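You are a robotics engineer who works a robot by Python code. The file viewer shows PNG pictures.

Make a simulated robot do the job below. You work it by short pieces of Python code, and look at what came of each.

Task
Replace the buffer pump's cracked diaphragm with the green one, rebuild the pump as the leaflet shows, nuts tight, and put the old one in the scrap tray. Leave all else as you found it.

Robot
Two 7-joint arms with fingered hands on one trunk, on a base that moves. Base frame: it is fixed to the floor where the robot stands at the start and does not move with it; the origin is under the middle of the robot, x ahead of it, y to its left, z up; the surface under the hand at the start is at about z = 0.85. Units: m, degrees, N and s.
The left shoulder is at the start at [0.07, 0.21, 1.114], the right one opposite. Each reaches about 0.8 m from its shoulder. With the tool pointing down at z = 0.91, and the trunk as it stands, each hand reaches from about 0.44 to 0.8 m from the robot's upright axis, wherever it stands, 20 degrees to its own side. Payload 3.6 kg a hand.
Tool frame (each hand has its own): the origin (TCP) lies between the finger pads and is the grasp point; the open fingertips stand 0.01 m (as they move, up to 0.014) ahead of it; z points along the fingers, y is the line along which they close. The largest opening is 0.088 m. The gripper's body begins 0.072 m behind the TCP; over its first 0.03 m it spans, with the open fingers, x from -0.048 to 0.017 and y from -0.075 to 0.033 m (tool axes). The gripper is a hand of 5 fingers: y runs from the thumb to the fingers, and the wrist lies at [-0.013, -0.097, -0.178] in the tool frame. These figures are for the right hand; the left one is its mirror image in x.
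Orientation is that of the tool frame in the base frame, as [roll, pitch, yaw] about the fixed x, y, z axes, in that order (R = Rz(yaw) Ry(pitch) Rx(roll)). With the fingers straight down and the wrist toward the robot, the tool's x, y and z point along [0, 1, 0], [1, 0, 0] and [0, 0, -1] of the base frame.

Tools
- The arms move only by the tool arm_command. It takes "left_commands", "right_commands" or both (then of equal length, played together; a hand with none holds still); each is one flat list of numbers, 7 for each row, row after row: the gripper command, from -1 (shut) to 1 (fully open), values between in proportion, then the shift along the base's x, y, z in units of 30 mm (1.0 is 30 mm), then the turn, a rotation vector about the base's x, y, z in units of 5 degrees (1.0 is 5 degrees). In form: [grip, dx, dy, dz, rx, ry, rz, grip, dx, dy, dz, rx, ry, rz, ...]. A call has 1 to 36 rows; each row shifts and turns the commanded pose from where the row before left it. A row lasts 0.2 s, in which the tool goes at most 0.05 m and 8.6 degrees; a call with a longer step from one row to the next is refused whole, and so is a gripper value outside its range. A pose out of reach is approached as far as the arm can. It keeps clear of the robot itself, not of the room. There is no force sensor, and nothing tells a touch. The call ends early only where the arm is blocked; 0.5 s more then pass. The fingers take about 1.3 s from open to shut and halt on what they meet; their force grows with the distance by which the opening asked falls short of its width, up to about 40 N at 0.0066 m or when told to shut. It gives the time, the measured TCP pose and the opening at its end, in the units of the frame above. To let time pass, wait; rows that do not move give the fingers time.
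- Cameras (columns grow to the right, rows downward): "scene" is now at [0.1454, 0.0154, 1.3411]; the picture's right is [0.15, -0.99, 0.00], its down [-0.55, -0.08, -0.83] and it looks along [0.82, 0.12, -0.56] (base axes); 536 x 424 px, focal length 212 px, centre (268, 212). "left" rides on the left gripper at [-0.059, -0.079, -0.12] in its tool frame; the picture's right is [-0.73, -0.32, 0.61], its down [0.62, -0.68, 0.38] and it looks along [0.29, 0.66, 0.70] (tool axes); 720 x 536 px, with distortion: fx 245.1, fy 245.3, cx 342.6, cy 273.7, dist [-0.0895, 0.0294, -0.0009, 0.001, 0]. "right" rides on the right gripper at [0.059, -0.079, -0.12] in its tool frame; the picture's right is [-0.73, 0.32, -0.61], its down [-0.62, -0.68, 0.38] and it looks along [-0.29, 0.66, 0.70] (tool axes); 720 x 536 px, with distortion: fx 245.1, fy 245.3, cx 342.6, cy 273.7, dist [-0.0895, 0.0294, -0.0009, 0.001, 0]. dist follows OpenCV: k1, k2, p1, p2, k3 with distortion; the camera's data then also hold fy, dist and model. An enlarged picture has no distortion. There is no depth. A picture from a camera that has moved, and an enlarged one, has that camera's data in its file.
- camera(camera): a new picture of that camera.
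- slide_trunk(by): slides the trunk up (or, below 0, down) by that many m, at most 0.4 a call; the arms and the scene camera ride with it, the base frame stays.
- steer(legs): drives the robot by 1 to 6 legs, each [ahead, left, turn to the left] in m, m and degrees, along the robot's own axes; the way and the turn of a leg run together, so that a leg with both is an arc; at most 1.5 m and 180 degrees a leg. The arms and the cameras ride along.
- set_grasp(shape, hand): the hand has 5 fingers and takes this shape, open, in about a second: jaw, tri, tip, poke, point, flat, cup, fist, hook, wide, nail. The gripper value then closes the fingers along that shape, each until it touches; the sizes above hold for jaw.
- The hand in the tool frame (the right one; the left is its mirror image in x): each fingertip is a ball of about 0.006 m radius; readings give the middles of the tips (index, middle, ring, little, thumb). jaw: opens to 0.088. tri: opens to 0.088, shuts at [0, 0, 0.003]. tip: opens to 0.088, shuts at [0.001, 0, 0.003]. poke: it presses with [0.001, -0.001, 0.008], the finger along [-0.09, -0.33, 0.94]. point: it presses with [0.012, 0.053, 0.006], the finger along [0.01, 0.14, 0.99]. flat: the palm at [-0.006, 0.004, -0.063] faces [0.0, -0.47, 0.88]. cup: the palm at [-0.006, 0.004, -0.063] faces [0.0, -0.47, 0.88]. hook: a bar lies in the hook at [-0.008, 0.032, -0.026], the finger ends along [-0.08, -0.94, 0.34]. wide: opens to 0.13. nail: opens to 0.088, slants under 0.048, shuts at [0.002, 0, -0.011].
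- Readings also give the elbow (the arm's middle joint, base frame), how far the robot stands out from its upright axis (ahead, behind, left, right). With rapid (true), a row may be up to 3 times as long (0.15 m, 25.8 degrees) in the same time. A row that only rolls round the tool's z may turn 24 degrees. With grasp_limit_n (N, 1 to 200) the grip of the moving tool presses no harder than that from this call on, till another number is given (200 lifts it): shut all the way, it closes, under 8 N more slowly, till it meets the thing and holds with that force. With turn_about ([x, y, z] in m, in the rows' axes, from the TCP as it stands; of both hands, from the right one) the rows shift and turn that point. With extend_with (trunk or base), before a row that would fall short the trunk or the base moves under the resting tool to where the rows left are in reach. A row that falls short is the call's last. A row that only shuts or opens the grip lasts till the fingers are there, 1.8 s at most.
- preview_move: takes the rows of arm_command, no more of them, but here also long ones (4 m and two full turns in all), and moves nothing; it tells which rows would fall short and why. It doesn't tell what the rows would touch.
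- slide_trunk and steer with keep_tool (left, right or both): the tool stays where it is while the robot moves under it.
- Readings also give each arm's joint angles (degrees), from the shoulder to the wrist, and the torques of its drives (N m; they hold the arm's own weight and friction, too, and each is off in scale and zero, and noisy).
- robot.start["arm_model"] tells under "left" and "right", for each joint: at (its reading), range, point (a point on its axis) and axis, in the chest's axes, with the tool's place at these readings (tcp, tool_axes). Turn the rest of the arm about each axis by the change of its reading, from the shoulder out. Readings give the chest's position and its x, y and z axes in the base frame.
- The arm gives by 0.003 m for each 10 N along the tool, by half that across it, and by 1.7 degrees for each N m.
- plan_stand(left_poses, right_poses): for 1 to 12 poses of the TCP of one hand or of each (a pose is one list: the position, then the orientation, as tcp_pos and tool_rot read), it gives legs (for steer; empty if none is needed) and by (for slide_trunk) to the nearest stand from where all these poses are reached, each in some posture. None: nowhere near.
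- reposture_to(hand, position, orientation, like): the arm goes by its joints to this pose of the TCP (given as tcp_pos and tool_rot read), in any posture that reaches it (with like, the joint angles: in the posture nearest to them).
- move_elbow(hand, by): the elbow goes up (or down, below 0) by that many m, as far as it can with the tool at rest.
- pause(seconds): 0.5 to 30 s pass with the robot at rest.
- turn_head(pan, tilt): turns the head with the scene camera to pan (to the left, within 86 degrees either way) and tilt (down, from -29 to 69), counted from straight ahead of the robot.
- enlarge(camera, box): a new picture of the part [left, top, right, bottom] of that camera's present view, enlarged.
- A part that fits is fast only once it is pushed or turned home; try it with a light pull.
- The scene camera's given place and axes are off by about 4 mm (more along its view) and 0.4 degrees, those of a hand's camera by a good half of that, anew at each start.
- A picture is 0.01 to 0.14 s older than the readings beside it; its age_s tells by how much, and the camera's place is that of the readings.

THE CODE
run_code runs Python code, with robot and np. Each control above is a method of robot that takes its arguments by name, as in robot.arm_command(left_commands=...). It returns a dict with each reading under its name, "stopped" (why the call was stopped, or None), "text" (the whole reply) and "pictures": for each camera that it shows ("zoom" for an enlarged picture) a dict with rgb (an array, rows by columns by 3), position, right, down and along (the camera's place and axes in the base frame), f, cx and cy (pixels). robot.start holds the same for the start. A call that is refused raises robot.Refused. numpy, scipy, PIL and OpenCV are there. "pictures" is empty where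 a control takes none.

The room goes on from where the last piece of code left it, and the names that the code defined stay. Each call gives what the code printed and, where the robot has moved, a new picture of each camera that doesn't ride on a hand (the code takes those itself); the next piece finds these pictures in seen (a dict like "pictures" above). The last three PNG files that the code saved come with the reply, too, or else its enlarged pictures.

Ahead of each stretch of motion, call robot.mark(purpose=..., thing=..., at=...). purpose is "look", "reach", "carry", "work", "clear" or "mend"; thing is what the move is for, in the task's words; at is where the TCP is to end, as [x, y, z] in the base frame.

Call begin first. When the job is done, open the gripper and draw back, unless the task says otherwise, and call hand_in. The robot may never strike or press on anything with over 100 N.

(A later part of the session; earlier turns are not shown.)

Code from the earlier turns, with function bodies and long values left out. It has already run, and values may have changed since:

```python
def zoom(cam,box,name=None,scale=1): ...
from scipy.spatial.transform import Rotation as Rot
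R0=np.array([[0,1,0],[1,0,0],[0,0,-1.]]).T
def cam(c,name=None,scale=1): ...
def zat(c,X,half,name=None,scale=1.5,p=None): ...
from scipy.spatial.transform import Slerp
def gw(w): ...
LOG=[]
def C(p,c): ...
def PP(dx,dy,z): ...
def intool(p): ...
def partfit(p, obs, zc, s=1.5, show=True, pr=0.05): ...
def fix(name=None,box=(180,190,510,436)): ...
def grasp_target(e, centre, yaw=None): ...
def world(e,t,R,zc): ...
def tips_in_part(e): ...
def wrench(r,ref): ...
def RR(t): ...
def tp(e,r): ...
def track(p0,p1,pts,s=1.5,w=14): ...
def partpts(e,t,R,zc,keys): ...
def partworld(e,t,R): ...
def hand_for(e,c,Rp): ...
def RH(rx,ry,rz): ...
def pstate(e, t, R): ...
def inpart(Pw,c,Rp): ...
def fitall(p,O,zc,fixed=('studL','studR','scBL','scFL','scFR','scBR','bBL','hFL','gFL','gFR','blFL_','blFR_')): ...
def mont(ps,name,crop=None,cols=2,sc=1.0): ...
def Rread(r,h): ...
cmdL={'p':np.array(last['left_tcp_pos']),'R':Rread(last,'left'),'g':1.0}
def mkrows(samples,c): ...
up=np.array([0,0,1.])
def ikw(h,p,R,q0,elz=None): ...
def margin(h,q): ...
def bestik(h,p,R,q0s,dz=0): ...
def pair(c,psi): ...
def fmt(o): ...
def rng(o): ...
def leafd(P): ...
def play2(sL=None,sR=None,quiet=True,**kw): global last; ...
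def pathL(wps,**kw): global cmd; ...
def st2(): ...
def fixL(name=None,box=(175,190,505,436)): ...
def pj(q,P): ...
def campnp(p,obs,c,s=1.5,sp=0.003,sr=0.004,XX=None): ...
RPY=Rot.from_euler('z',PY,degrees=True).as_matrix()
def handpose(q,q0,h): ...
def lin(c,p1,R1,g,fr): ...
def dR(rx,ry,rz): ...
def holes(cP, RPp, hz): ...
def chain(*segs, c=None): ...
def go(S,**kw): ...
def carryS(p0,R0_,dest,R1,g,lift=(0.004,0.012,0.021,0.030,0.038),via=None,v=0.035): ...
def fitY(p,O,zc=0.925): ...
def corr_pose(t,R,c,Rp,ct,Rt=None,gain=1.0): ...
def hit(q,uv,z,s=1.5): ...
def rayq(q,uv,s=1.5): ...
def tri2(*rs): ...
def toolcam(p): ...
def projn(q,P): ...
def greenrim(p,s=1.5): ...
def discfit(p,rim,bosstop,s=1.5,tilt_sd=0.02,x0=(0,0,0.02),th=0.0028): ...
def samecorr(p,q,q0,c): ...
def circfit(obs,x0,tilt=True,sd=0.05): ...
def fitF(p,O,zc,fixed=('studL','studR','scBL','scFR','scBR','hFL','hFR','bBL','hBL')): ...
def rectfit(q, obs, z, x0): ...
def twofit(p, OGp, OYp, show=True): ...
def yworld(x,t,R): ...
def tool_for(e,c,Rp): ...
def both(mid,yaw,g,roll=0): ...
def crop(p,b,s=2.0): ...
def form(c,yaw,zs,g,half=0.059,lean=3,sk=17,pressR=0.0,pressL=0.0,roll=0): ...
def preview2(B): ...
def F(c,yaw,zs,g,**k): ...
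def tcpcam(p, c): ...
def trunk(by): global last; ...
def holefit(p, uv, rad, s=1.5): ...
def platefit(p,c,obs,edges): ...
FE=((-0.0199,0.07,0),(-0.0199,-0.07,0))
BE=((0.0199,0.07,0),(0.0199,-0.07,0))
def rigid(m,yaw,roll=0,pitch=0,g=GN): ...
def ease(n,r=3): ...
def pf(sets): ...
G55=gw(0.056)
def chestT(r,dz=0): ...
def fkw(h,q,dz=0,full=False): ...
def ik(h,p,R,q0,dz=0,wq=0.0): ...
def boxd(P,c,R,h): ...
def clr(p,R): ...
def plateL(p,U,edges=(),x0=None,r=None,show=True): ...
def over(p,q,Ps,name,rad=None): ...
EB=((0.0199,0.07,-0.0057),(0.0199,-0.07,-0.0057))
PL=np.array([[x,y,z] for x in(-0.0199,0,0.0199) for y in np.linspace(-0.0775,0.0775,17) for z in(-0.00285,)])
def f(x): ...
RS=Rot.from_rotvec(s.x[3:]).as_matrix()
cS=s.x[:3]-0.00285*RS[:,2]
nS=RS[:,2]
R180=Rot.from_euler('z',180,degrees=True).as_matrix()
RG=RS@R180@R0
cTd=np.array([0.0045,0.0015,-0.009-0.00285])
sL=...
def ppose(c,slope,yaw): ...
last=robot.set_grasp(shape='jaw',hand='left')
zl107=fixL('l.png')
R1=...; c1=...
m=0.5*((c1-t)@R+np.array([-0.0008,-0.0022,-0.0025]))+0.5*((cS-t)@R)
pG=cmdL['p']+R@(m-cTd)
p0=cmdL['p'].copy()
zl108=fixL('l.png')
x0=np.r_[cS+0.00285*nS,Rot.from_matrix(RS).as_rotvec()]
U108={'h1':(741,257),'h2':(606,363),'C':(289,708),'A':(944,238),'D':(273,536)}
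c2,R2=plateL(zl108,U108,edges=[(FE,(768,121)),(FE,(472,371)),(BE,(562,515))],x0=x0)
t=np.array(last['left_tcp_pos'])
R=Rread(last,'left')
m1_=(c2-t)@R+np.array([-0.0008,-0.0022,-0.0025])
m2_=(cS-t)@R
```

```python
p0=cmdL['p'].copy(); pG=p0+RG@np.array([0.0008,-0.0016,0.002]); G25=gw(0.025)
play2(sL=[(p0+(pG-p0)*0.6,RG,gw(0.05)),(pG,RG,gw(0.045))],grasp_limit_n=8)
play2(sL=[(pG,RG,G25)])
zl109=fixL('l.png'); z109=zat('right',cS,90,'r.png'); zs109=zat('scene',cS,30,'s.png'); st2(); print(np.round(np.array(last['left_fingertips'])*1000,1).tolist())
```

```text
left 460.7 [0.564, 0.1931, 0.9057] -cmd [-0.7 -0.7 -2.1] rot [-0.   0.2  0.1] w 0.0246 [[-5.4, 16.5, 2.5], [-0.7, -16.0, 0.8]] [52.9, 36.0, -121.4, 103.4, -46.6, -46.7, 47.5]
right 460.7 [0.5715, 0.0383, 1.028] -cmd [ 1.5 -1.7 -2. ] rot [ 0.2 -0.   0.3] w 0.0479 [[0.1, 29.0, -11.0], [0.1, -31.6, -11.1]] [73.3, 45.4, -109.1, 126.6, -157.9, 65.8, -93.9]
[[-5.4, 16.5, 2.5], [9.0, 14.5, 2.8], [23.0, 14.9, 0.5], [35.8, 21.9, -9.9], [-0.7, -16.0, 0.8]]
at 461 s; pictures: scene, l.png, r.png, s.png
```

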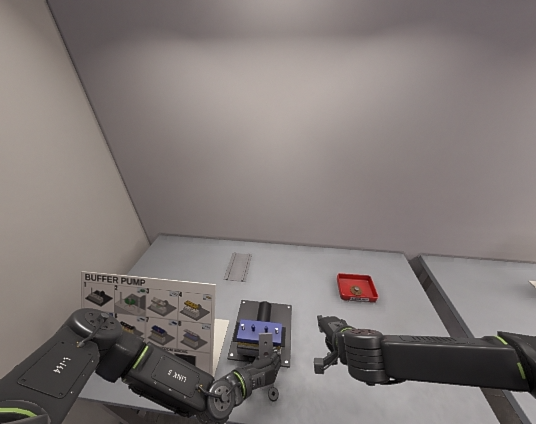

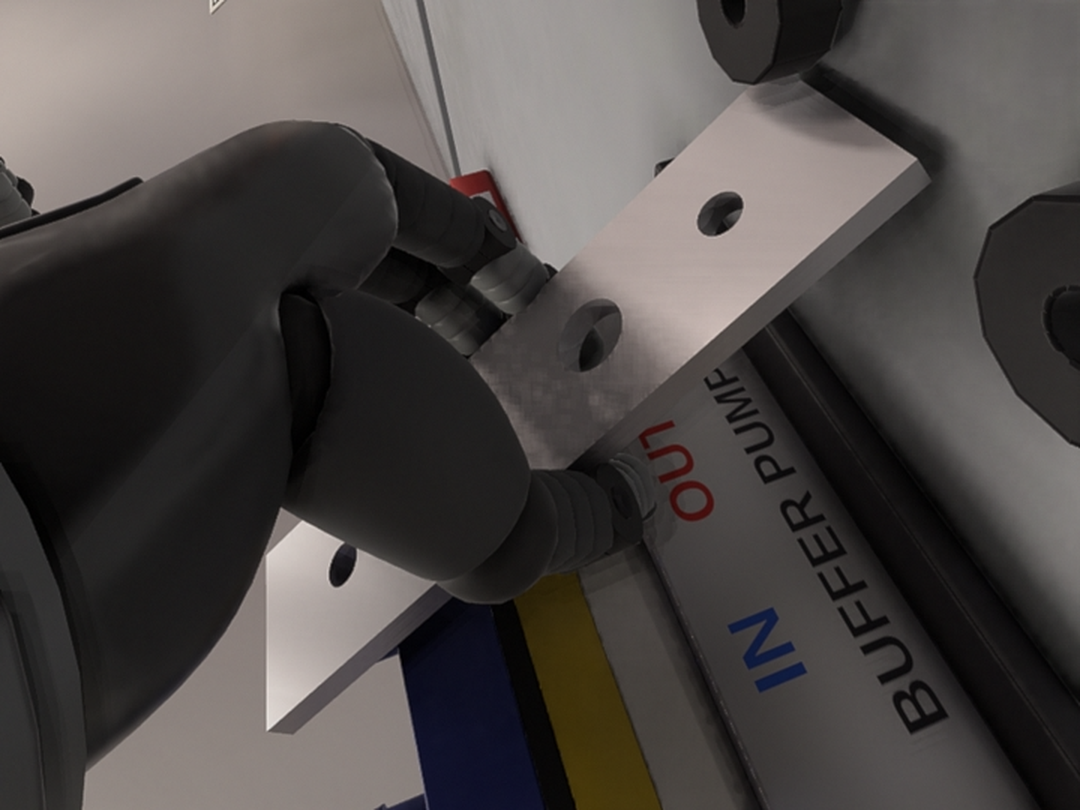

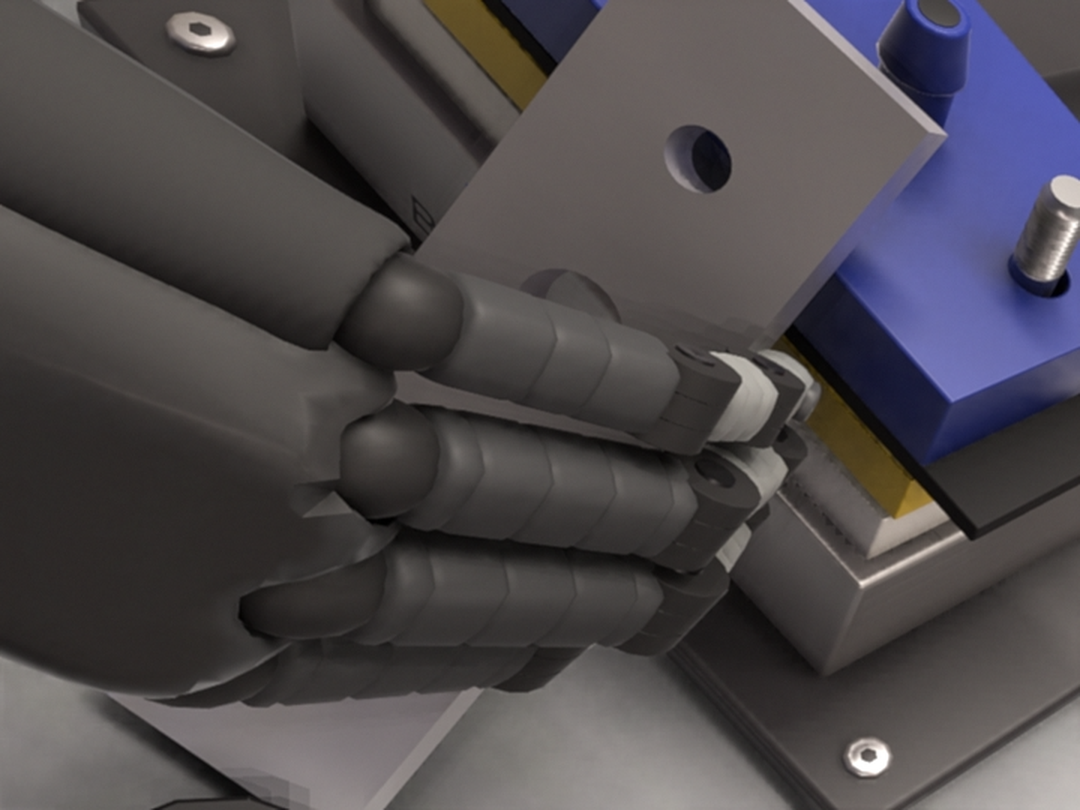

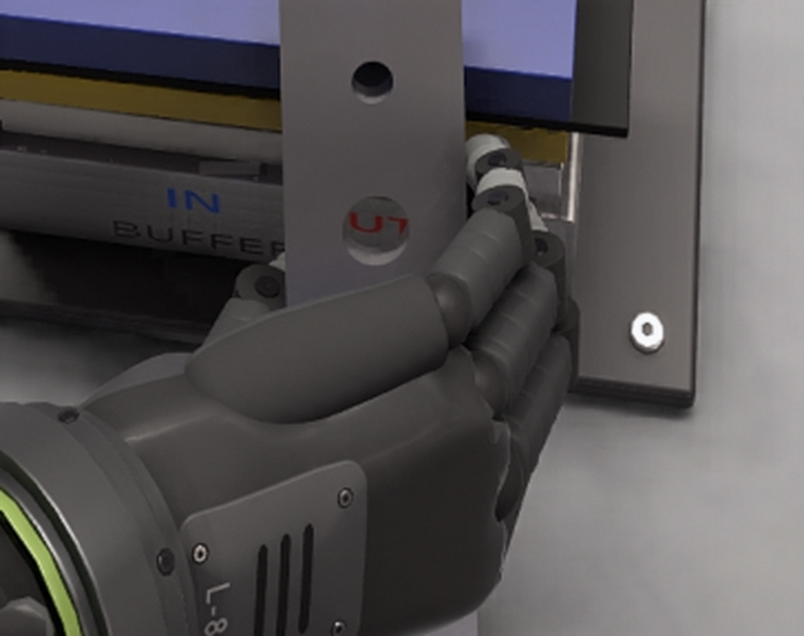

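```python
U109={'h1':(720,213),'h2':(591,335),'h4':(343,565),'C':(267,730),'A':(917,160),'D':(267,552)}
c3,R3=plateL(zl109,U109,edges=[(FE,(752,86)),(FE,(470,359)),(BE,(565,468)),(EB,(932,181))],x0=np.r_[c2+0.00285*nS,Rot.from_matrix(RS).as_rotvec()])
t=np.array(last['left_tcp_pos']); R=Rread(last,'left'); BIASL=np.array([-0.0008,-0.0022,-0.0025])
def intoolL(c,Rp,r=None):
    r=r or last; t=np.array(r['left_tcp_pos']); R=Rread(r,'left')
    m=(c-t)@R+BIASL; Rt=R.T@Rp
    e=np.degrees(Rot.from_matrix((R180@R0).T.T@Rt if False else (Rt@(R180@R0))).as_rotvec())
    edges=[m+Rt@np.array([s_*0.0199,0,-0.00285]) for s_ in(1,-1)]
    print('in tool',np.round(m*1000,1),'turn about tool x,y,z',np.round(e,1),'lower edges thumb/fingers',np.round(np.array(edges)*1000,1).tolist())
    return m,Rt
m3,Rt3=intoolL(c3,R3); print(np.round(np.array(last['left_fingertips'])*1000,1).tolist())
print([np.round(c3+R3@np.array([a,b,-0.00285]),4).tolist() for a in(0.0199,-0.0199) for b in(0.0775,-0.0775)])
r109=last
```

```text
rms 0.81 centre [0.5549 0.1901 0.9169] tips in plate frame [[-15.3, 10.4, -14.3], [-14.6, -4.1, -14.8], [16.6, 3.1, -17.3]]
in tool [  3.1   0.4 -16.4] turn about tool x,y,z [ 8.4 -0.2 -4.6] lower edges thumb/fingers [[1.4, -19.6, -16.5], [4.6, 19.6, -10.7]]
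[[-5.4, 16.5, 2.5], [9.0, 14.5, 2.8], [23.0, 14.9, 0.5], [35.8, 21.9, -9.9], [-0.7, -16.0, 0.8]]
[[0.5091, 0.2024, 0.8524], [0.5974, 0.2178, 0.9788], [0.517, 0.1634, 0.8516], [0.6053, 0.1788, 0.9781]]
at 461 s; pictures: none, as the robot has not moved
```

```python
robot.mark(purpose='carry',thing='steel clamp plate',at=[0.566,0.193,0.926])
p0=cmdL['p'].copy()
play2(sL=[(p0+np.array(d),RG,G25) for d in([0.0005,0,0.002],[0.0012,0,0.006],[0.0018,0,0.011],[0.002,0,0.016],[0.002,0,0.019])])
zl110=fixL('l.png'); st2(); print(np.round(np.array(last['left_fingertips'])*1000,1).tolist())
```

```text
left 462.2 [0.5674, 0.1925, 0.9262] -cmd [ 0.7 -1.3 -0.6] rot [-0.   0.2  0.1] w 0.0245 [[-5.2, 18.8, 3.6], [-0.6, -20.4, 2.2]] [55.0, 37.5, -121.1, 107.4, -43.5, -46.9, 44.5]
right 462.2 [0.5715, 0.0384, 1.028] -cmd [ 1.5 -1.6 -2. ] rot [ 0.2 -0.   0.3] w 0.0479 [[0.1, 29.0, -11.0], [0.1, -31.6, -11.1]] [73.3, 45.4, -109.1, 126.6, -157.9, 65.8, -93.9]
[[-5.2, 18.8, 3.6], [8.6, 17.3, 4.8], [23.0, 14.9, 0.5], [36.2, 20.6, -10.6], [-0.6, -20.4, 2.2]]
at 462 s; pictures: scene, l.png
```

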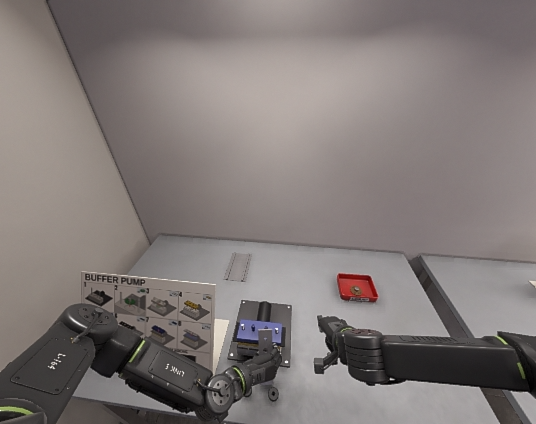

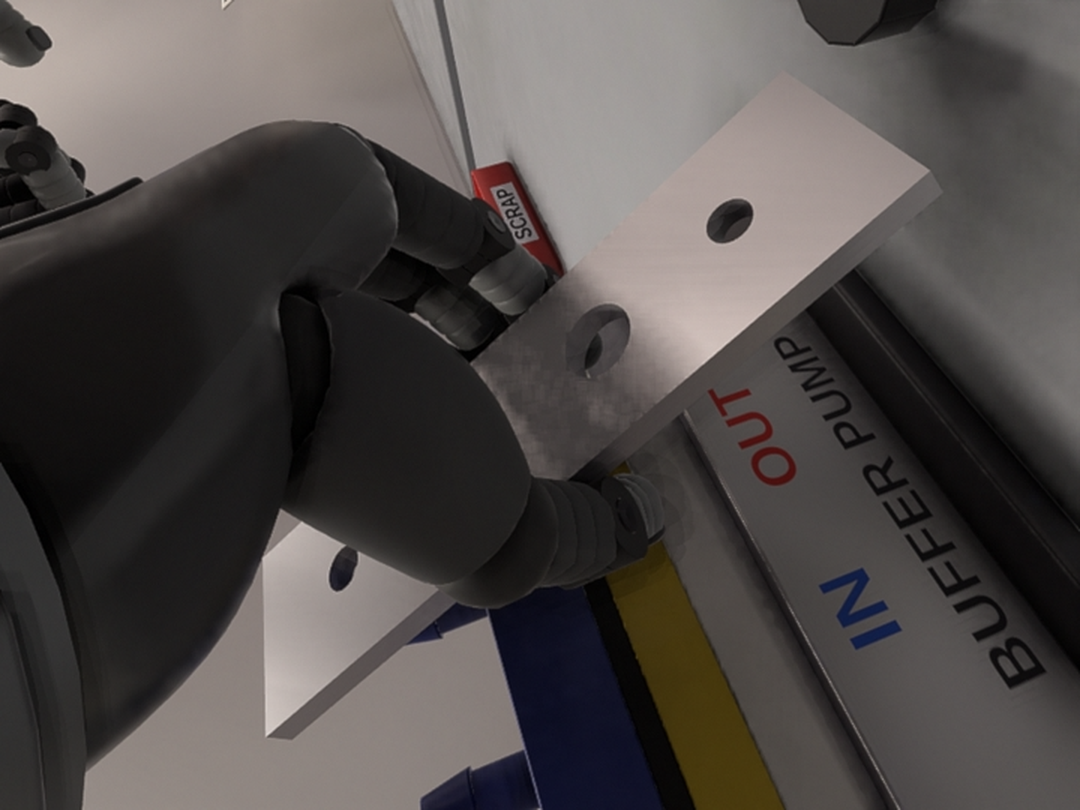

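```python
U110={'h1':(730,220),'h2':(599,340),'h4':(344,569),'C':(266,737),'A':(929,169),'D':(262,558),'B':(783,69)}
c4,R4=plateL(zl110,U110,edges=[(FE,(472,362)),(BE,(568,478)),(EB,(943,191))],x0=np.r_[c3+0.02*up+0.00285*nS,Rot.from_matrix(R3).as_rotvec()])
m4,Rt4=intoolL(c4,R4)
def tool_from(c,Rp,m,Rt): R=Rp@Rt.T; return np.array(c)-R@m,R
t=np.array(last['left_tcp_pos']); c_now=cmdL['p']+cmdL['R']@m4; Rp_now=cmdL['R']@Rt4
print(c_now,Rot.from_matrix(Rp_now).as_euler('xyz',degrees=True))
# level lengthwise; across, split the 8 degrees between hand and plate
RpL=(Rot.from_euler('z',100,degrees=True)*Rot.from_euler('y',-3,degrees=True)).as_matrix()
cL=np.array([0.545,0.195,1.0]); sl=Slerp([0,1],Rot.from_matrix([Rp_now,RpL]))
S=[tool_from(c_now+(cL-c_now)*np.array([f**0.7,f,f]),sl(f).as_matrix(),m4,Rt4)+(G25,) for f in np.minimum(ease(14,3),1)]
HP3=np.array([[-0.005,0.018,0.003],[0.009,0.018,0.003],[0.023,0.016,0],[0.036,0.021,-0.01],[0,-0.02,0.003],[0.036,0.03,-0.03]])
def chk(S,m,Rt):
    for p_,R_,g in S:
        P=p_+(m+PL@Rt.T)@R_.T; H=p_+HP3@R_.T; bx=(PP(0,0,0.904),RPY,np.array([0.0295,0.079,0.052])); bb=(PP(0,0,0.967),RPY,np.array([0.007,0.056,0.0127]))
        print(np.round(p_,3),np.round([boxd(P,*bx).min()*1000,boxd(P,*bb).min()*1000,boxd(H,*bx).min()*1000-7,boxd(H,*bb).min()*1000-7,P[:,2].min()*1000]))
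chk(S,m4,Rt4); print(np.degrees(Rot.from_matrix(S[-1][1]@R0.T).as_euler('xyz')))
pv=robot.preview_move(left_commands=mkrows(S,cmdL))['text']; print(pv[:60])
```

```text
rms 0.77 centre [0.5575 0.1919 0.9351] tips in plate frame [[-19.9, 8.7, -14.3], [-19.8, -5.1, -15.8], [18.6, 0.7, -17.9]]
in tool [  0.8  -2.  -15.7] turn about tool x,y,z [ 7.2  1.1 -5.1] lower edges thumb/fingers [[-1.0, -22.0, -15.4], [2.6, 17.3, -10.4]]
[0.5542 0.1954 0.9364] [-56.1133   0.0411 100.685 ]
[0.566 0.194 0.928] [ 13.  18.   1.  24. 872.]
[0.565 0.194 0.93 ] [ 13.  17.   2.  24. 877.]
[0.563 0.194 0.934] [ 15.  17.   2.  23. 885.]
[0.561 0.193 0.939] [ 17.  15.   3.  22. 895.]
[0.559 0.193 0.944] [ 19.  15.   3.  21. 906.]
[0.557 0.193 0.949] [ 22.  14.   5.  21. 917.]
[0.555 0.193 0.954] [ 25.  14.   8.  20. 929.]
[0.553 0.193 0.959] [ 28.  15.  11.  20. 940.]
[0.551 0.193 0.965] [ 31.  15.  15.  21. 953.]
[0.549 0.192 0.97 ] [ 34.  16.  18.  22. 965.]
[0.547 0.192 0.976] [ 37.  16.  22.  23. 977.]
[0.546 0.192 0.981] [ 39.  17.  25.  24. 988.]
[0.545 0.192 0.983] [ 40.  16.  28.  25. 994.]
[0.544 0.192 0.984] [ 40.  16.  28.  26. 996.]
[ -1.0463  -4.2134 -84.9823]
every row is in reach
left fingertips at the last pose, as n
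at 462 s; pictures: scene
```

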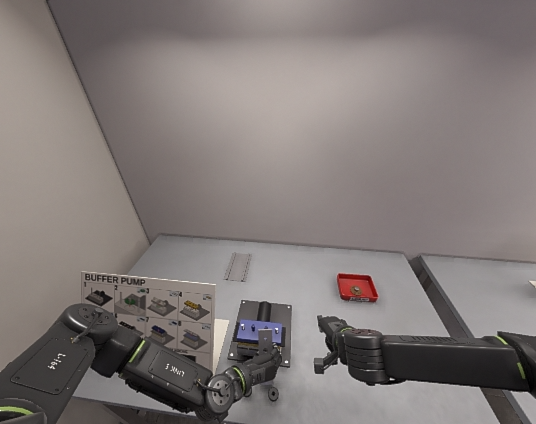

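```python
G20=gw(0.020)
robot.mark(purpose='carry',thing='steel clamp plate',at=[0.544,0.192,0.984])
S=[tool_from(c_now+(cL-c_now)*np.array([f**0.7,f,f]),sl(f).as_matrix(),m4,Rt4)+(G20,) for f in np.minimum(ease(12,2.5),1)]
play2(sL=S)
zl111=fixL('l.png'); z111=zat('right',cL,120,'r.png'); st2(); print(np.round(np.array(last['left_fingertips'])*1000,1).tolist())
```

```text
left 465.1 [0.545, 0.1927, 0.9848] -cmd [0.8 0.9 0.3] rot [-0.1  0.1  0.3] w 0.0219 [[-5.5, 17.4, 2.5], [0.3, -16.9, 1.7]] [95.4, 28.8, -143.8, 107.9, 22.8, 1.8, 52.7]
right 465.1 [0.5715, 0.0384, 1.028] -cmd [ 1.5 -1.6 -2. ] rot [ 0.2 -0.   0.3] w 0.0479 [[0.1, 29.0, -11.0], [0.1, -31.6, -11.1]] [73.3, 45.4, -109.1, 126.7, -158.0, 65.9, -93.9]
[[-5.5, 17.4, 2.5], [8.9, 12.7, 3.1], [23.3, 11.1, -0.3], [35.7, 19.0, -9.9], [0.3, -16.9, 1.7]]
at 465 s; pictures: scene, l.png, r.png
```

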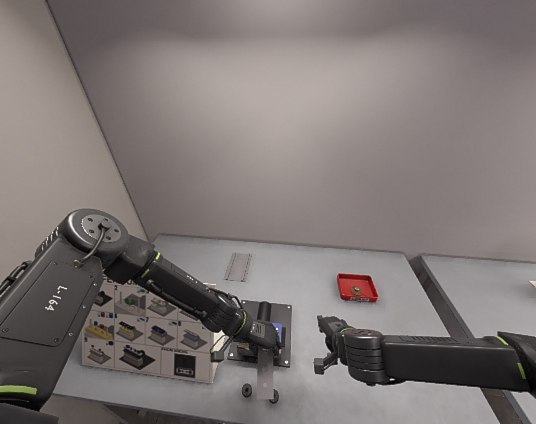

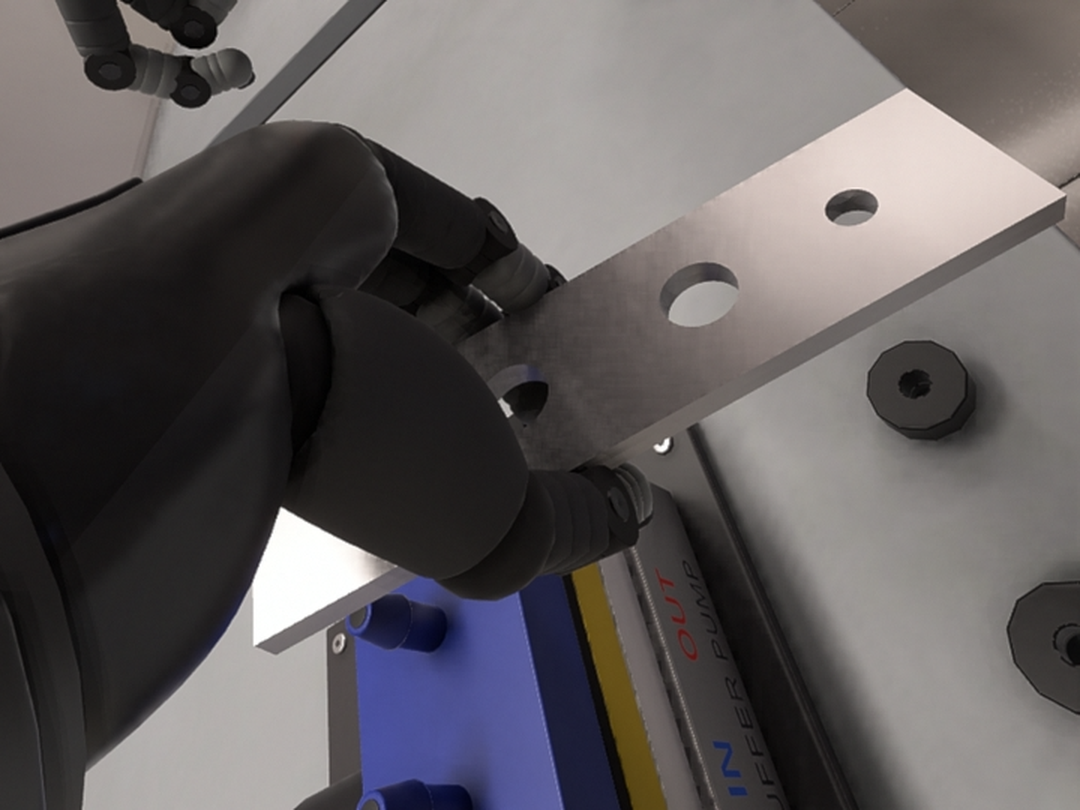

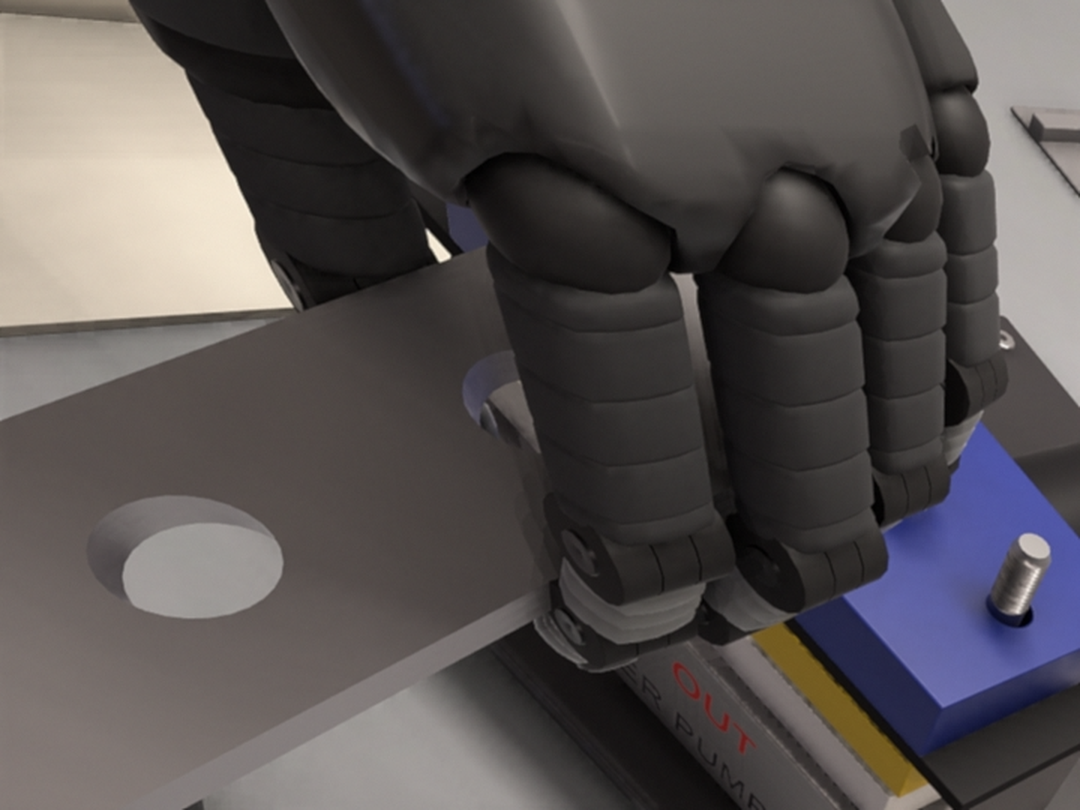

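```python
U111={'h1':(851,207),'h2':(699,294),'C':(253,645),'A':(1064,195),'B':(906,88)}
c5,R5=plateL(zl111,U111,edges=[(FE,(566,282)),(BE,(572,469)),(EB,(1064,219))],x0=np.r_[cL+[-0.02,0,0.003],Rot.from_matrix(RpL).as_rotvec()])
m5,Rt5=intoolL(c5,R5); print(Rot.from_matrix(R5).as_euler('xyz',degrees=True))
zl112=fixL(); print(track(zl111,zl112,U111))
```

```text
rms 0.7 centre [0.5268 0.1862 0.9928] tips in plate frame [[-13.5, -9.5, -12.2], [-9.6, -23.1, -17.5], [20.5, -16.0, -16.5]]
in tool [-19.7   3.2  -9.8] turn about tool x,y,z [ 5.3 17.8 -2.1] lower edges thumb/fingers [[-19.8, -16.9, -8.7], [-17.8, 22.7, -5.4]]
[-16.4773  -0.6193  98.0978]
{'h1': (851.0, 207.0), 'h2': (699.0, 293.9), 'C': (253.0, 645.0), 'A': (1064.0, 195.0), 'B': (906.0, 88.0)}
at 465 s; pictures: 959_zoom.png
```

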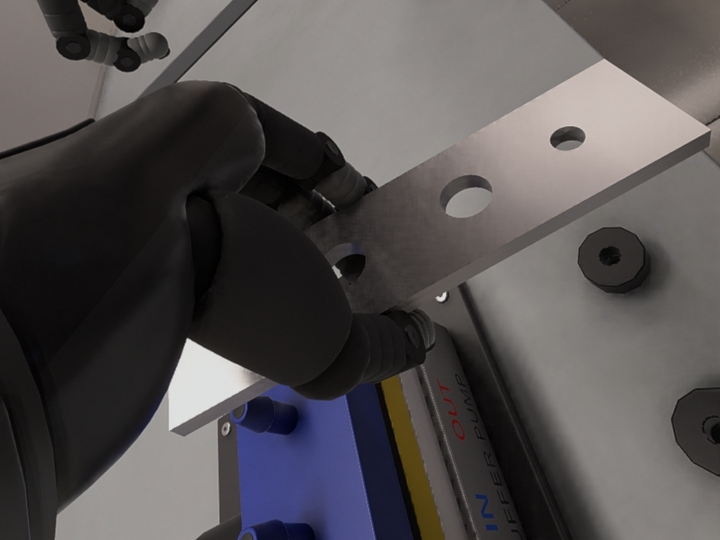

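```python
G13=gw(0.013)
play2(sL=[(cmdL['p'].copy(),cmdL['R'].copy(),G13)],grasp_limit_n=18)
zl113=fixL('l.png'); z113=zat('right',cL,120,'r.png'); st2(); print(np.round(np.array(last['left_fingertips'])*1000,1).tolist()); print(track(zl111,zl113,U111))
```

```text
left 466.0 [0.545, 0.1925, 0.985] -cmd [0.8 0.7 0.5] rot [-0.1  0.1  0.2] w 0.011 [[-4.7, 4.8, 0.4], [-1.7, 2.3, -3.8]] [95.4, 28.8, -143.8, 107.9, 22.8, 1.8, 52.7]
right 466.0 [0.5715, 0.0382, 1.028] -cmd [ 1.5 -1.8 -2. ] rot [ 0.2 -0.   0.3] w 0.0479 [[0.1, 29.0, -11.0], [0.1, -31.6, -11.1]] [73.3, 45.4, -109.1, 126.7, -158.0, 65.9, -93.9]
[[-4.7, 4.8, 0.4], [8.7, 6.2, 0.3], [22.7, 8.7, -0.8], [36.0, 17.8, -10.5], [-1.7, 2.3, -3.8]]
{'B': (871.1, 56.9)}
at 467 s; pictures: scene, l.png, r.png
```

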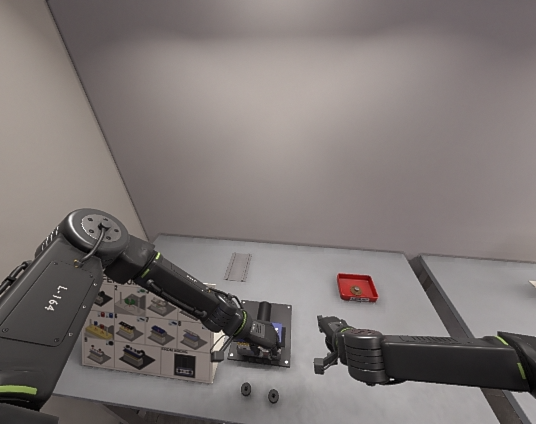

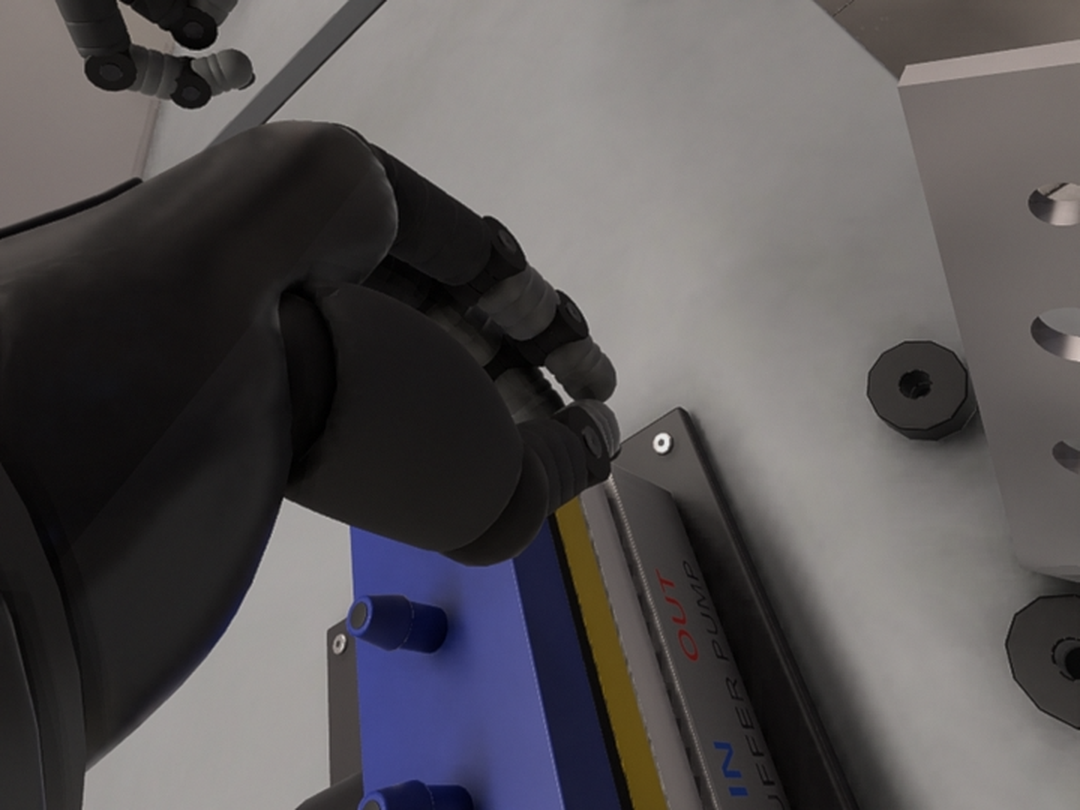

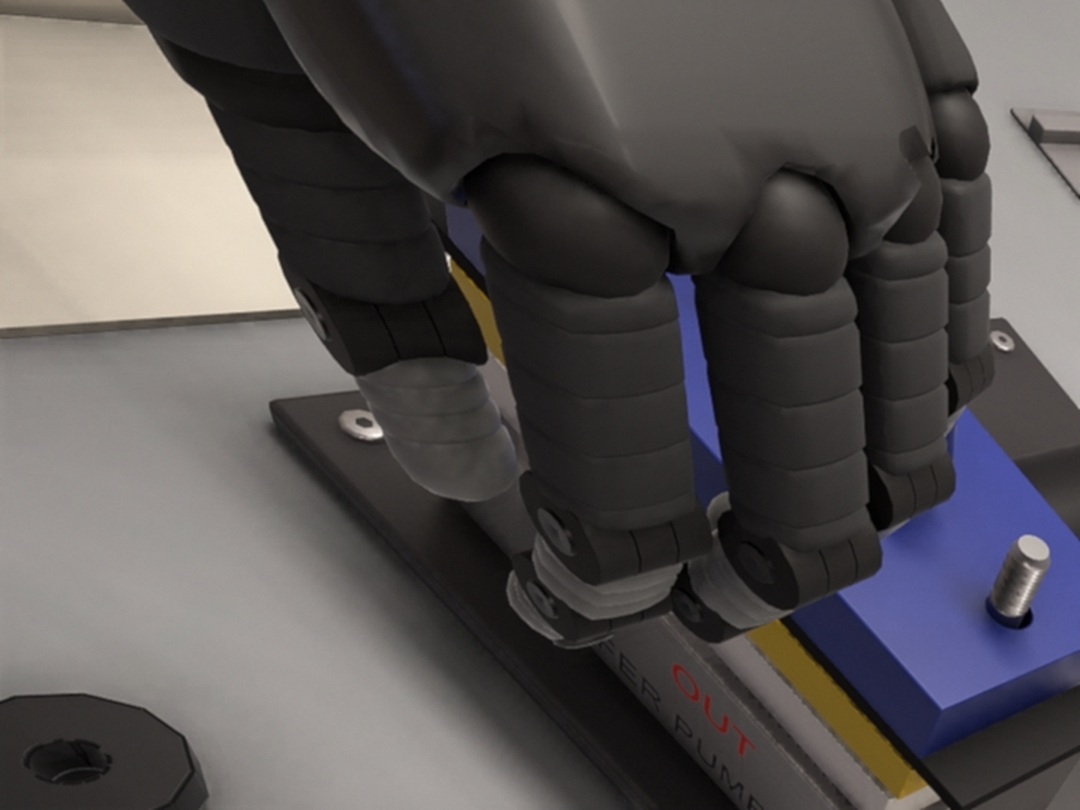

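```python
pa=cam('left','l.png',1.5); pb=cam('right','r.png',1.5); pc=cam('scene','s.png',2)
```

```text
at 467 s; pictures: l.png, r.png, s.png
```

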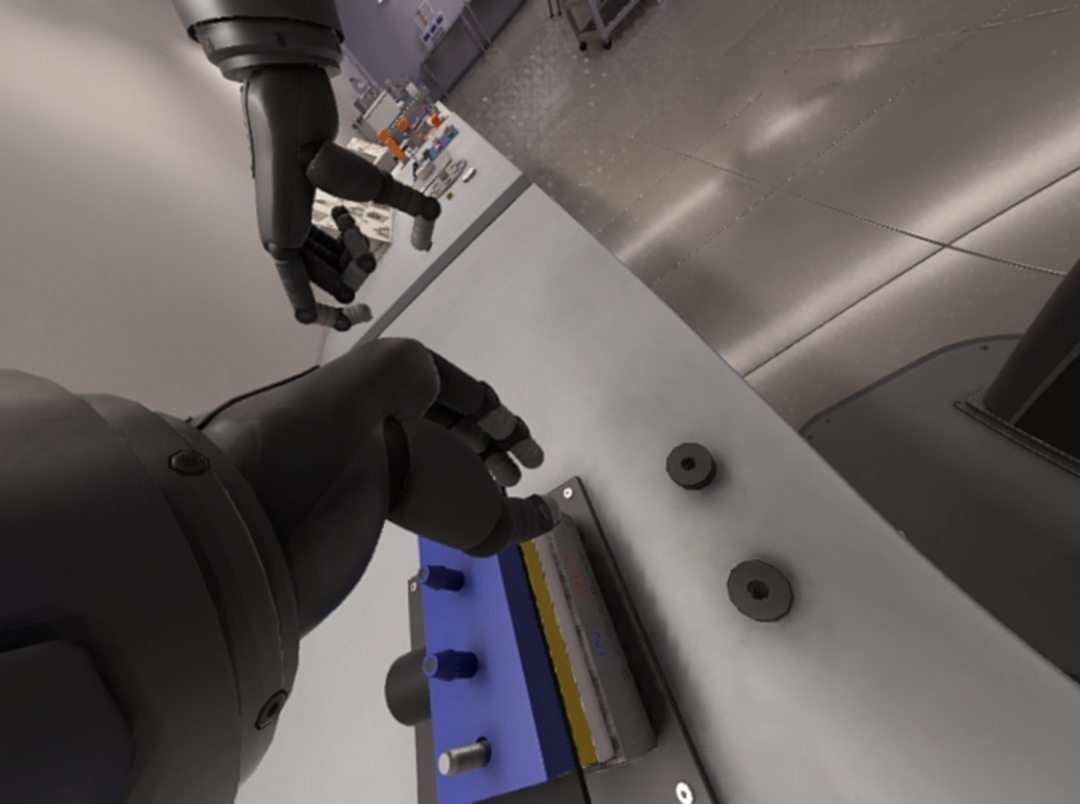

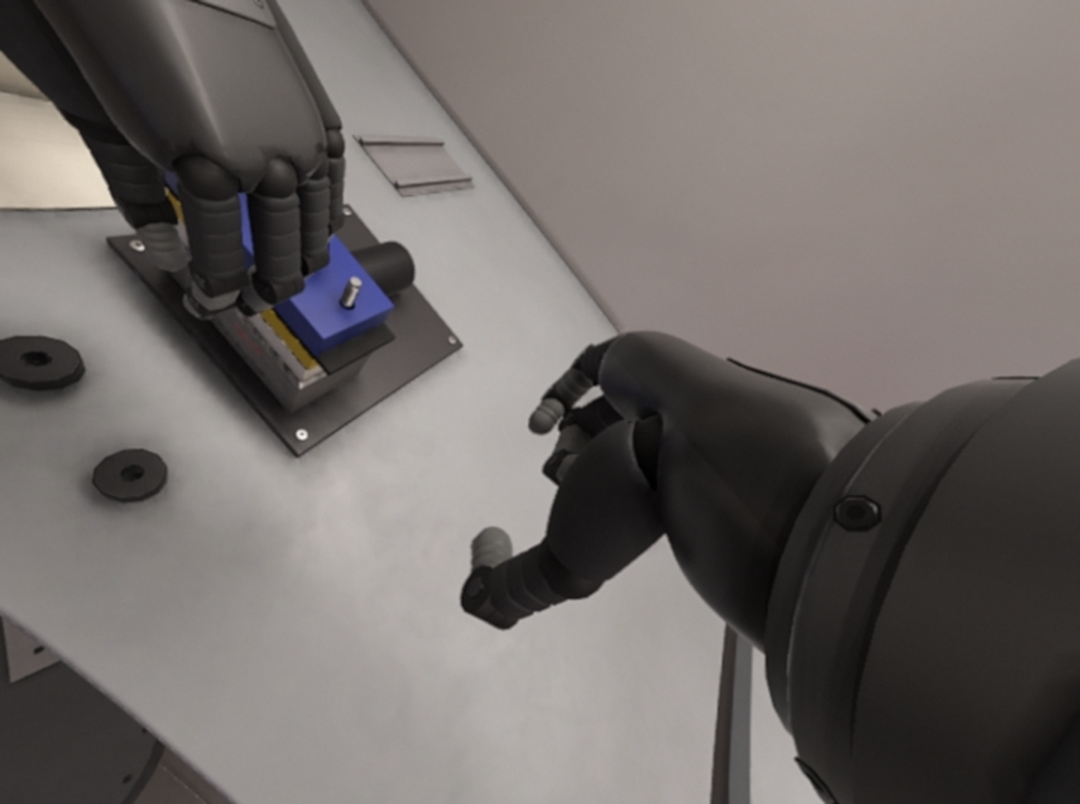

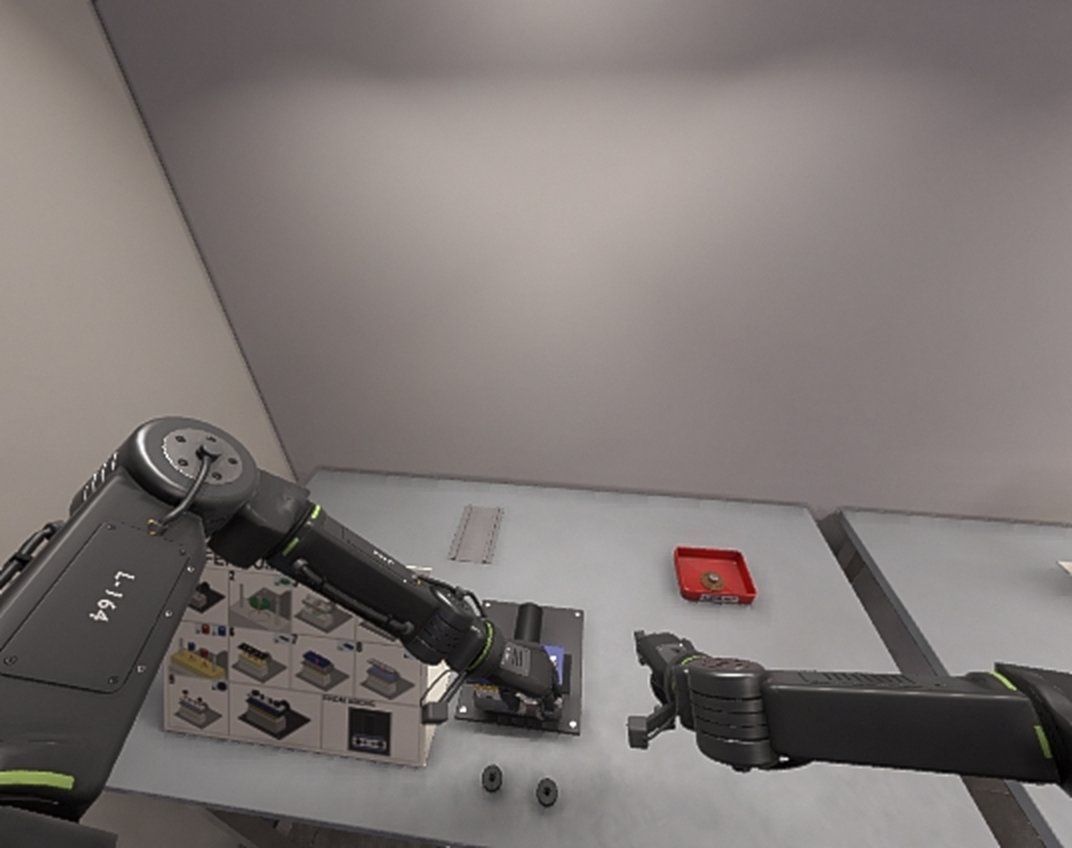

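```python
robot.mark(purpose='mend',thing='steel clamp plate',at=[0.545,0.192,0.985])
last=robot.turn_head(pan=8,tilt=69); LOG.append(last)
pc=cam('scene','s.png',2); zoom('right',[0,380,130,500],'r.png',1.5); print(last['text']); print(pc['position'],pc['along'])
```

```text
time: 468.5
left_tcp_pos: [0.545, 0.1925, 0.9849]
left_tool_rot: [175.7, 1.2, 5.1]
left_grip_width: 0.0125
left_shape: jaw
left_fingertips: [[-0.0048, 0.0125, 0.0031], [0.0086, 0.0121, 0.0025], [0.0242, 0.0117, -0.0003], [0.0356, 0.0135, -0.0103], [-0.0004, -0.0131, 0.0025]]
left_joint angles: [95.4, 28.7, -143.9, 107.9, 22.8, 1.8, 52.7]
left_joint torques: [12.69, -0.83, 4.34, -0.8, -0.16, 0.01, 0.02]
left_elbow: [0.4986, 0.4816, 1.3803]
right_tcp_pos: [0.5716, 0.0383, 1.0279]
right_tool_rot: [179.9, -0.2, 105.3]
right_grip_width: 0.0479
right_shape: nail
right_fingertips: [[0.0001, 0.029, -0.011], [-0.0064, -0.0027, -0.0398], [-0.0212, -0.0064, -0.0473], [-0.0296, -0.0072, -0.0519], [0.0001, -0.0316, -0.0111]]
right_joint angles: [73.3, 45.4, -109.1, 126.7, -158.0, 65.9, -93.9]
right_joint torques: [10.56, 0.92, 4.49, 2.29, -0.48, 0.0, -0.06]
right_elbow: [0.4383, -0.2728, 1.302]
trunk travel left (down, up): [-0.916, 0.024]
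robot x, y, heading: [0.1523, 0.1399, -0.5]
stands out: [0.48, 0.267, 0.417, 0.479]
chest position: [0.1522, 0.1388, 1.3791]
chest axes: [[1.0, -0.0061, -0.0029], [0.0061, 1.0, 0.0001], [0.0029, -0.0002, 1.0]]
head pan, tilt: [8.0, 68.8]
[0.2614 0.1465 1.5579] [ 0.3562  0.0484 -0.9332]
at 469 s; pictures: scene, s.png, r.png
```

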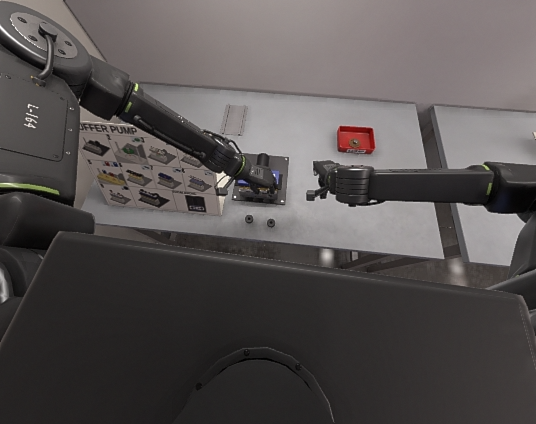

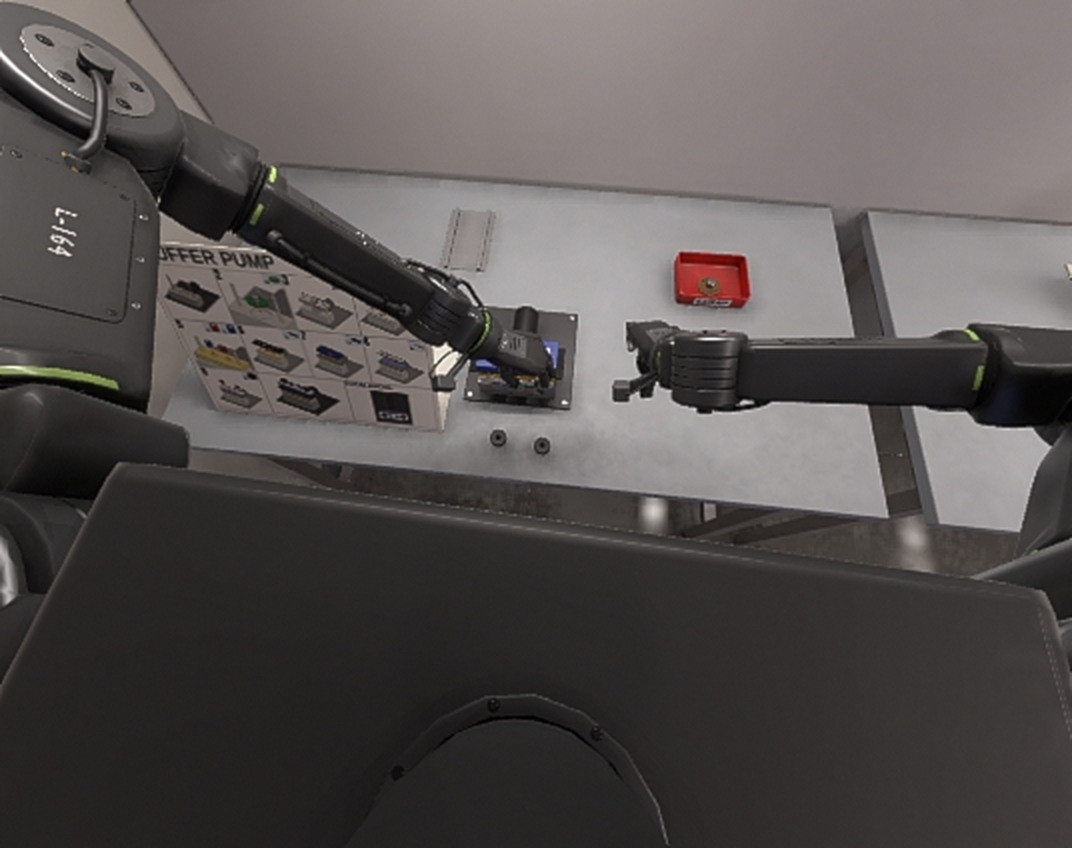

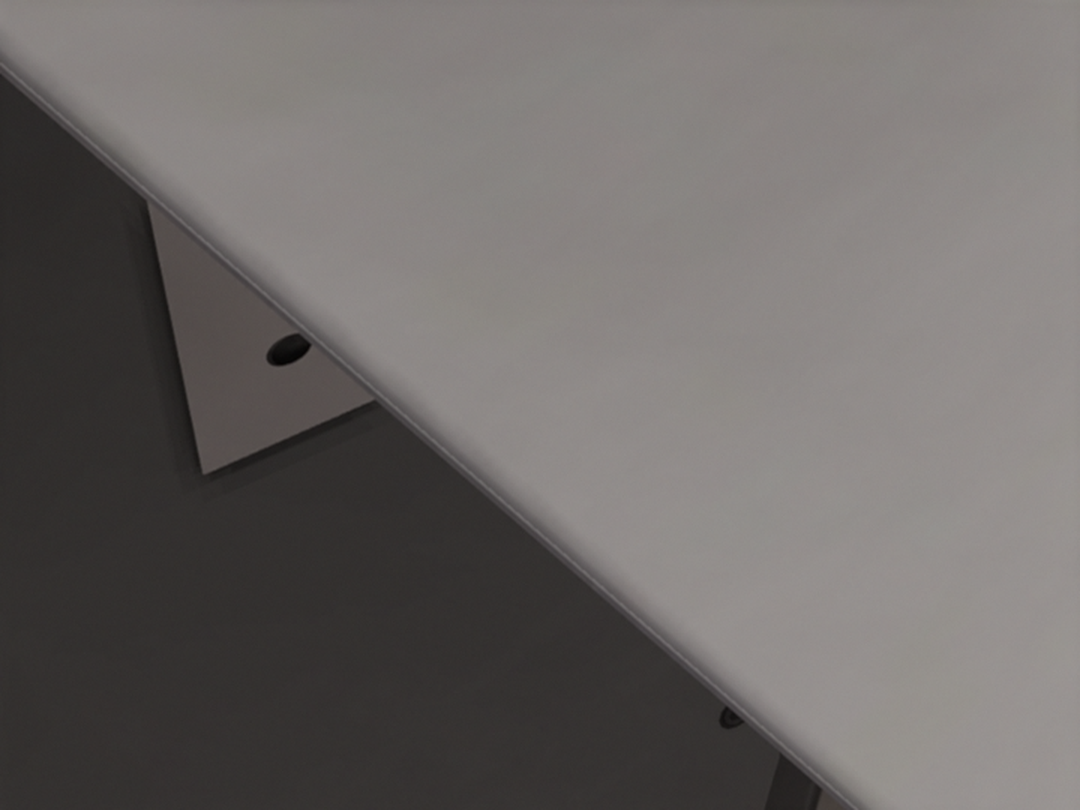

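```python
zd=zoom('right',[0,380,130,500]); qd=C(zd,'right')
for z in(0.15,0.2,0.25,0.3,0.35,0.4):
    a=hit(qd,(203,473),z); h=hit(qd,(288,350),z); e1=hit(qd,(147,203),z); e2=hit(qd,(375,401),z)
    d1=(e1-a)/np.linalg.norm(e1-a); d2=(e2-a)/np.linalg.norm(e2-a)
    print(z,np.round(a,3),round(np.linalg.norm(h-a)*1000,1),'along e1,e2',round((h-a)@d1*1000,1),round((h-a)@d2*1000,1),np.round(d1,2),np.round(d2,2))
zl_=zoom('left',[480,180,720,420],'l.png',1.5)
print({k:(v if not isinstance(v,(dict,)) else '...') for k,v in robot.start.items() if k not in('pictures','text')})
print(robot.start['text'][-900:])
```

```text
0.15 [0.278 0.172 0.15 ] 36.0 along e1,e2 28.4 21.0 [0.33 0.94 0.  ] [ 0.93 -0.37  0.  ]
0.2 [0.288 0.167 0.2  ] 34.2 along e1,e2 27.0 20.0 [0.33 0.94 0.  ] [ 0.93 -0.37  0.  ]
0.25 [0.298 0.162 0.25 ] 32.4 along e1,e2 25.6 18.9 [0.33 0.94 0.  ] [ 0.93 -0.37  0.  ]
0.3 [0.309 0.157 0.3  ] 30.6 along e1,e2 24.1 17.8 [0.33 0.94 0.  ] [ 0.93 -0.37  0.  ]
0.35 [0.319 0.152 0.35 ] 28.7 along e1,e2 22.7 16.8 [0.33 0.94 0.  ] [ 0.93 -0.37  0.  ]
0.4 [0.329 0.147 0.4  ] 26.9 along e1,e2 21.3 15.7 [0.33 0.94 0.  ] [ 0.93 -0.37  0.  ]
{'stopped': None, 'time': 0.0, 'left_tcp_pos': [0.4552, 0.3421, 1.1005], 'left_tool_rot': [180.0, 0.1, 90.1], 'left_grip_width': 0.0878, 'left_shape': 'jaw', 'left_fingertips': [[-0.0045, 0.0488, 0.001], [0.0088, 0.05, 0.0022], [0.0224, 0.0497, -0.0007], [0.0371, 0.0477, -0.0161], [0.0001, -0.0495, 0.0006]], 'left_joint angles': [-1.7, 111.6, 21.2, 117.7, 96.5, -65.3, 37.4], 'left_joint torques': [6.18, 8.54, 5.57, -3.73, -0.43, 0.1, 0.01], 'left_elbow': [0.102, 0.4927, 1.2365], 'right_tcp_pos': [0.4104, -0.0166, 1.123], 'right_tool_rot': [-179.9, 0.0, 90.0], 'right_grip_width': 0.0876, 'right_shape': 'jaw', 'right_fingertips': [[0.0049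, 0.0488, 0.0016], [-0.0087, 0.05, 0.0028], [-0.0236, 0.0506, 0.0011], [-0.0359, 0.0477, -0.0152], [0.0, -0.0503, 0.0006]], 'right_joint angles': [137.6, 26.0, -99.9, 118.8, -84.1, 80.8, -88.5], 'right_joint torques': [9.94, 0.24, 3.87, -3.53, -0.51, 0.04, -0.05], 'right_elbow': [0.2662, -0.3184, 1.3262], 'trunk travel left (down, up)': [-0.65, 0.29], 'robot x, y, heading': [0.0009, -0.0012, 0.1], 'stands out': [0.519, 0.267, 0.569, 0.379], 'chest position': [0.002, 0.0017, 1.1131], 'chest axes': [[1.0, 0.0, -0.002], [0.0, 1.0, -0.0011], [0.002, 0.0011, 1.0]], 'head pan, tilt': [8.5, 33.7], 'arm_model': '...'}
01, -0.0495, 0.0006]]
left_joint angles: [-1.7, 111.6, 21.2, 117.7, 96.5, -65.3, 37.4]
left_joint torques: [6.18, 8.54, 5.57, -3.73, -0.43, 0.1, 0.01]
left_elbow: [0.102, 0.4927, 1.2365]
right_tcp_pos: [0.4104, -0.0166, 1.123]
right_tool_rot: [-179.9, 0.0, 90.0]
right_grip_width: 0.0876
right_shape: jaw
right_fingertips: [[0.0049, 0.0488, 0.0016], [-0.0087, 0.05, 0.0028], [-0.0236, 0.0506, 0.0011], [-0.0359, 0.0477, -0.0152], [0.0, -0.0503, 0.0006]]
right_joint angles: [137.6, 26.0, -99.9, 118.8, -84.1, 80.8, -88.5]
right_joint torques: [9.94, 0.24, 3.87, -3.53, -0.51, 0.04, -0.05]
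right_elbow: [0.2662, -0.3184, 1.3262]
trunk travel left (down, up): [-0.65, 0.29]
robot x, y, heading: [0.0009, -0.0012, 0.1]
stands out: [0.519, 0.267, 0.569, 0.379]
chest position: [0.002, 0.0017, 1.1131]
chest axes: [[1.0, 0.0, -0.002], [0.0, 1.0, -0.0011], [0.002, 0.0011, 1.0]]
head pan, tilt: [8.5, 33.7]
at 469 s; pictures: l.png
```

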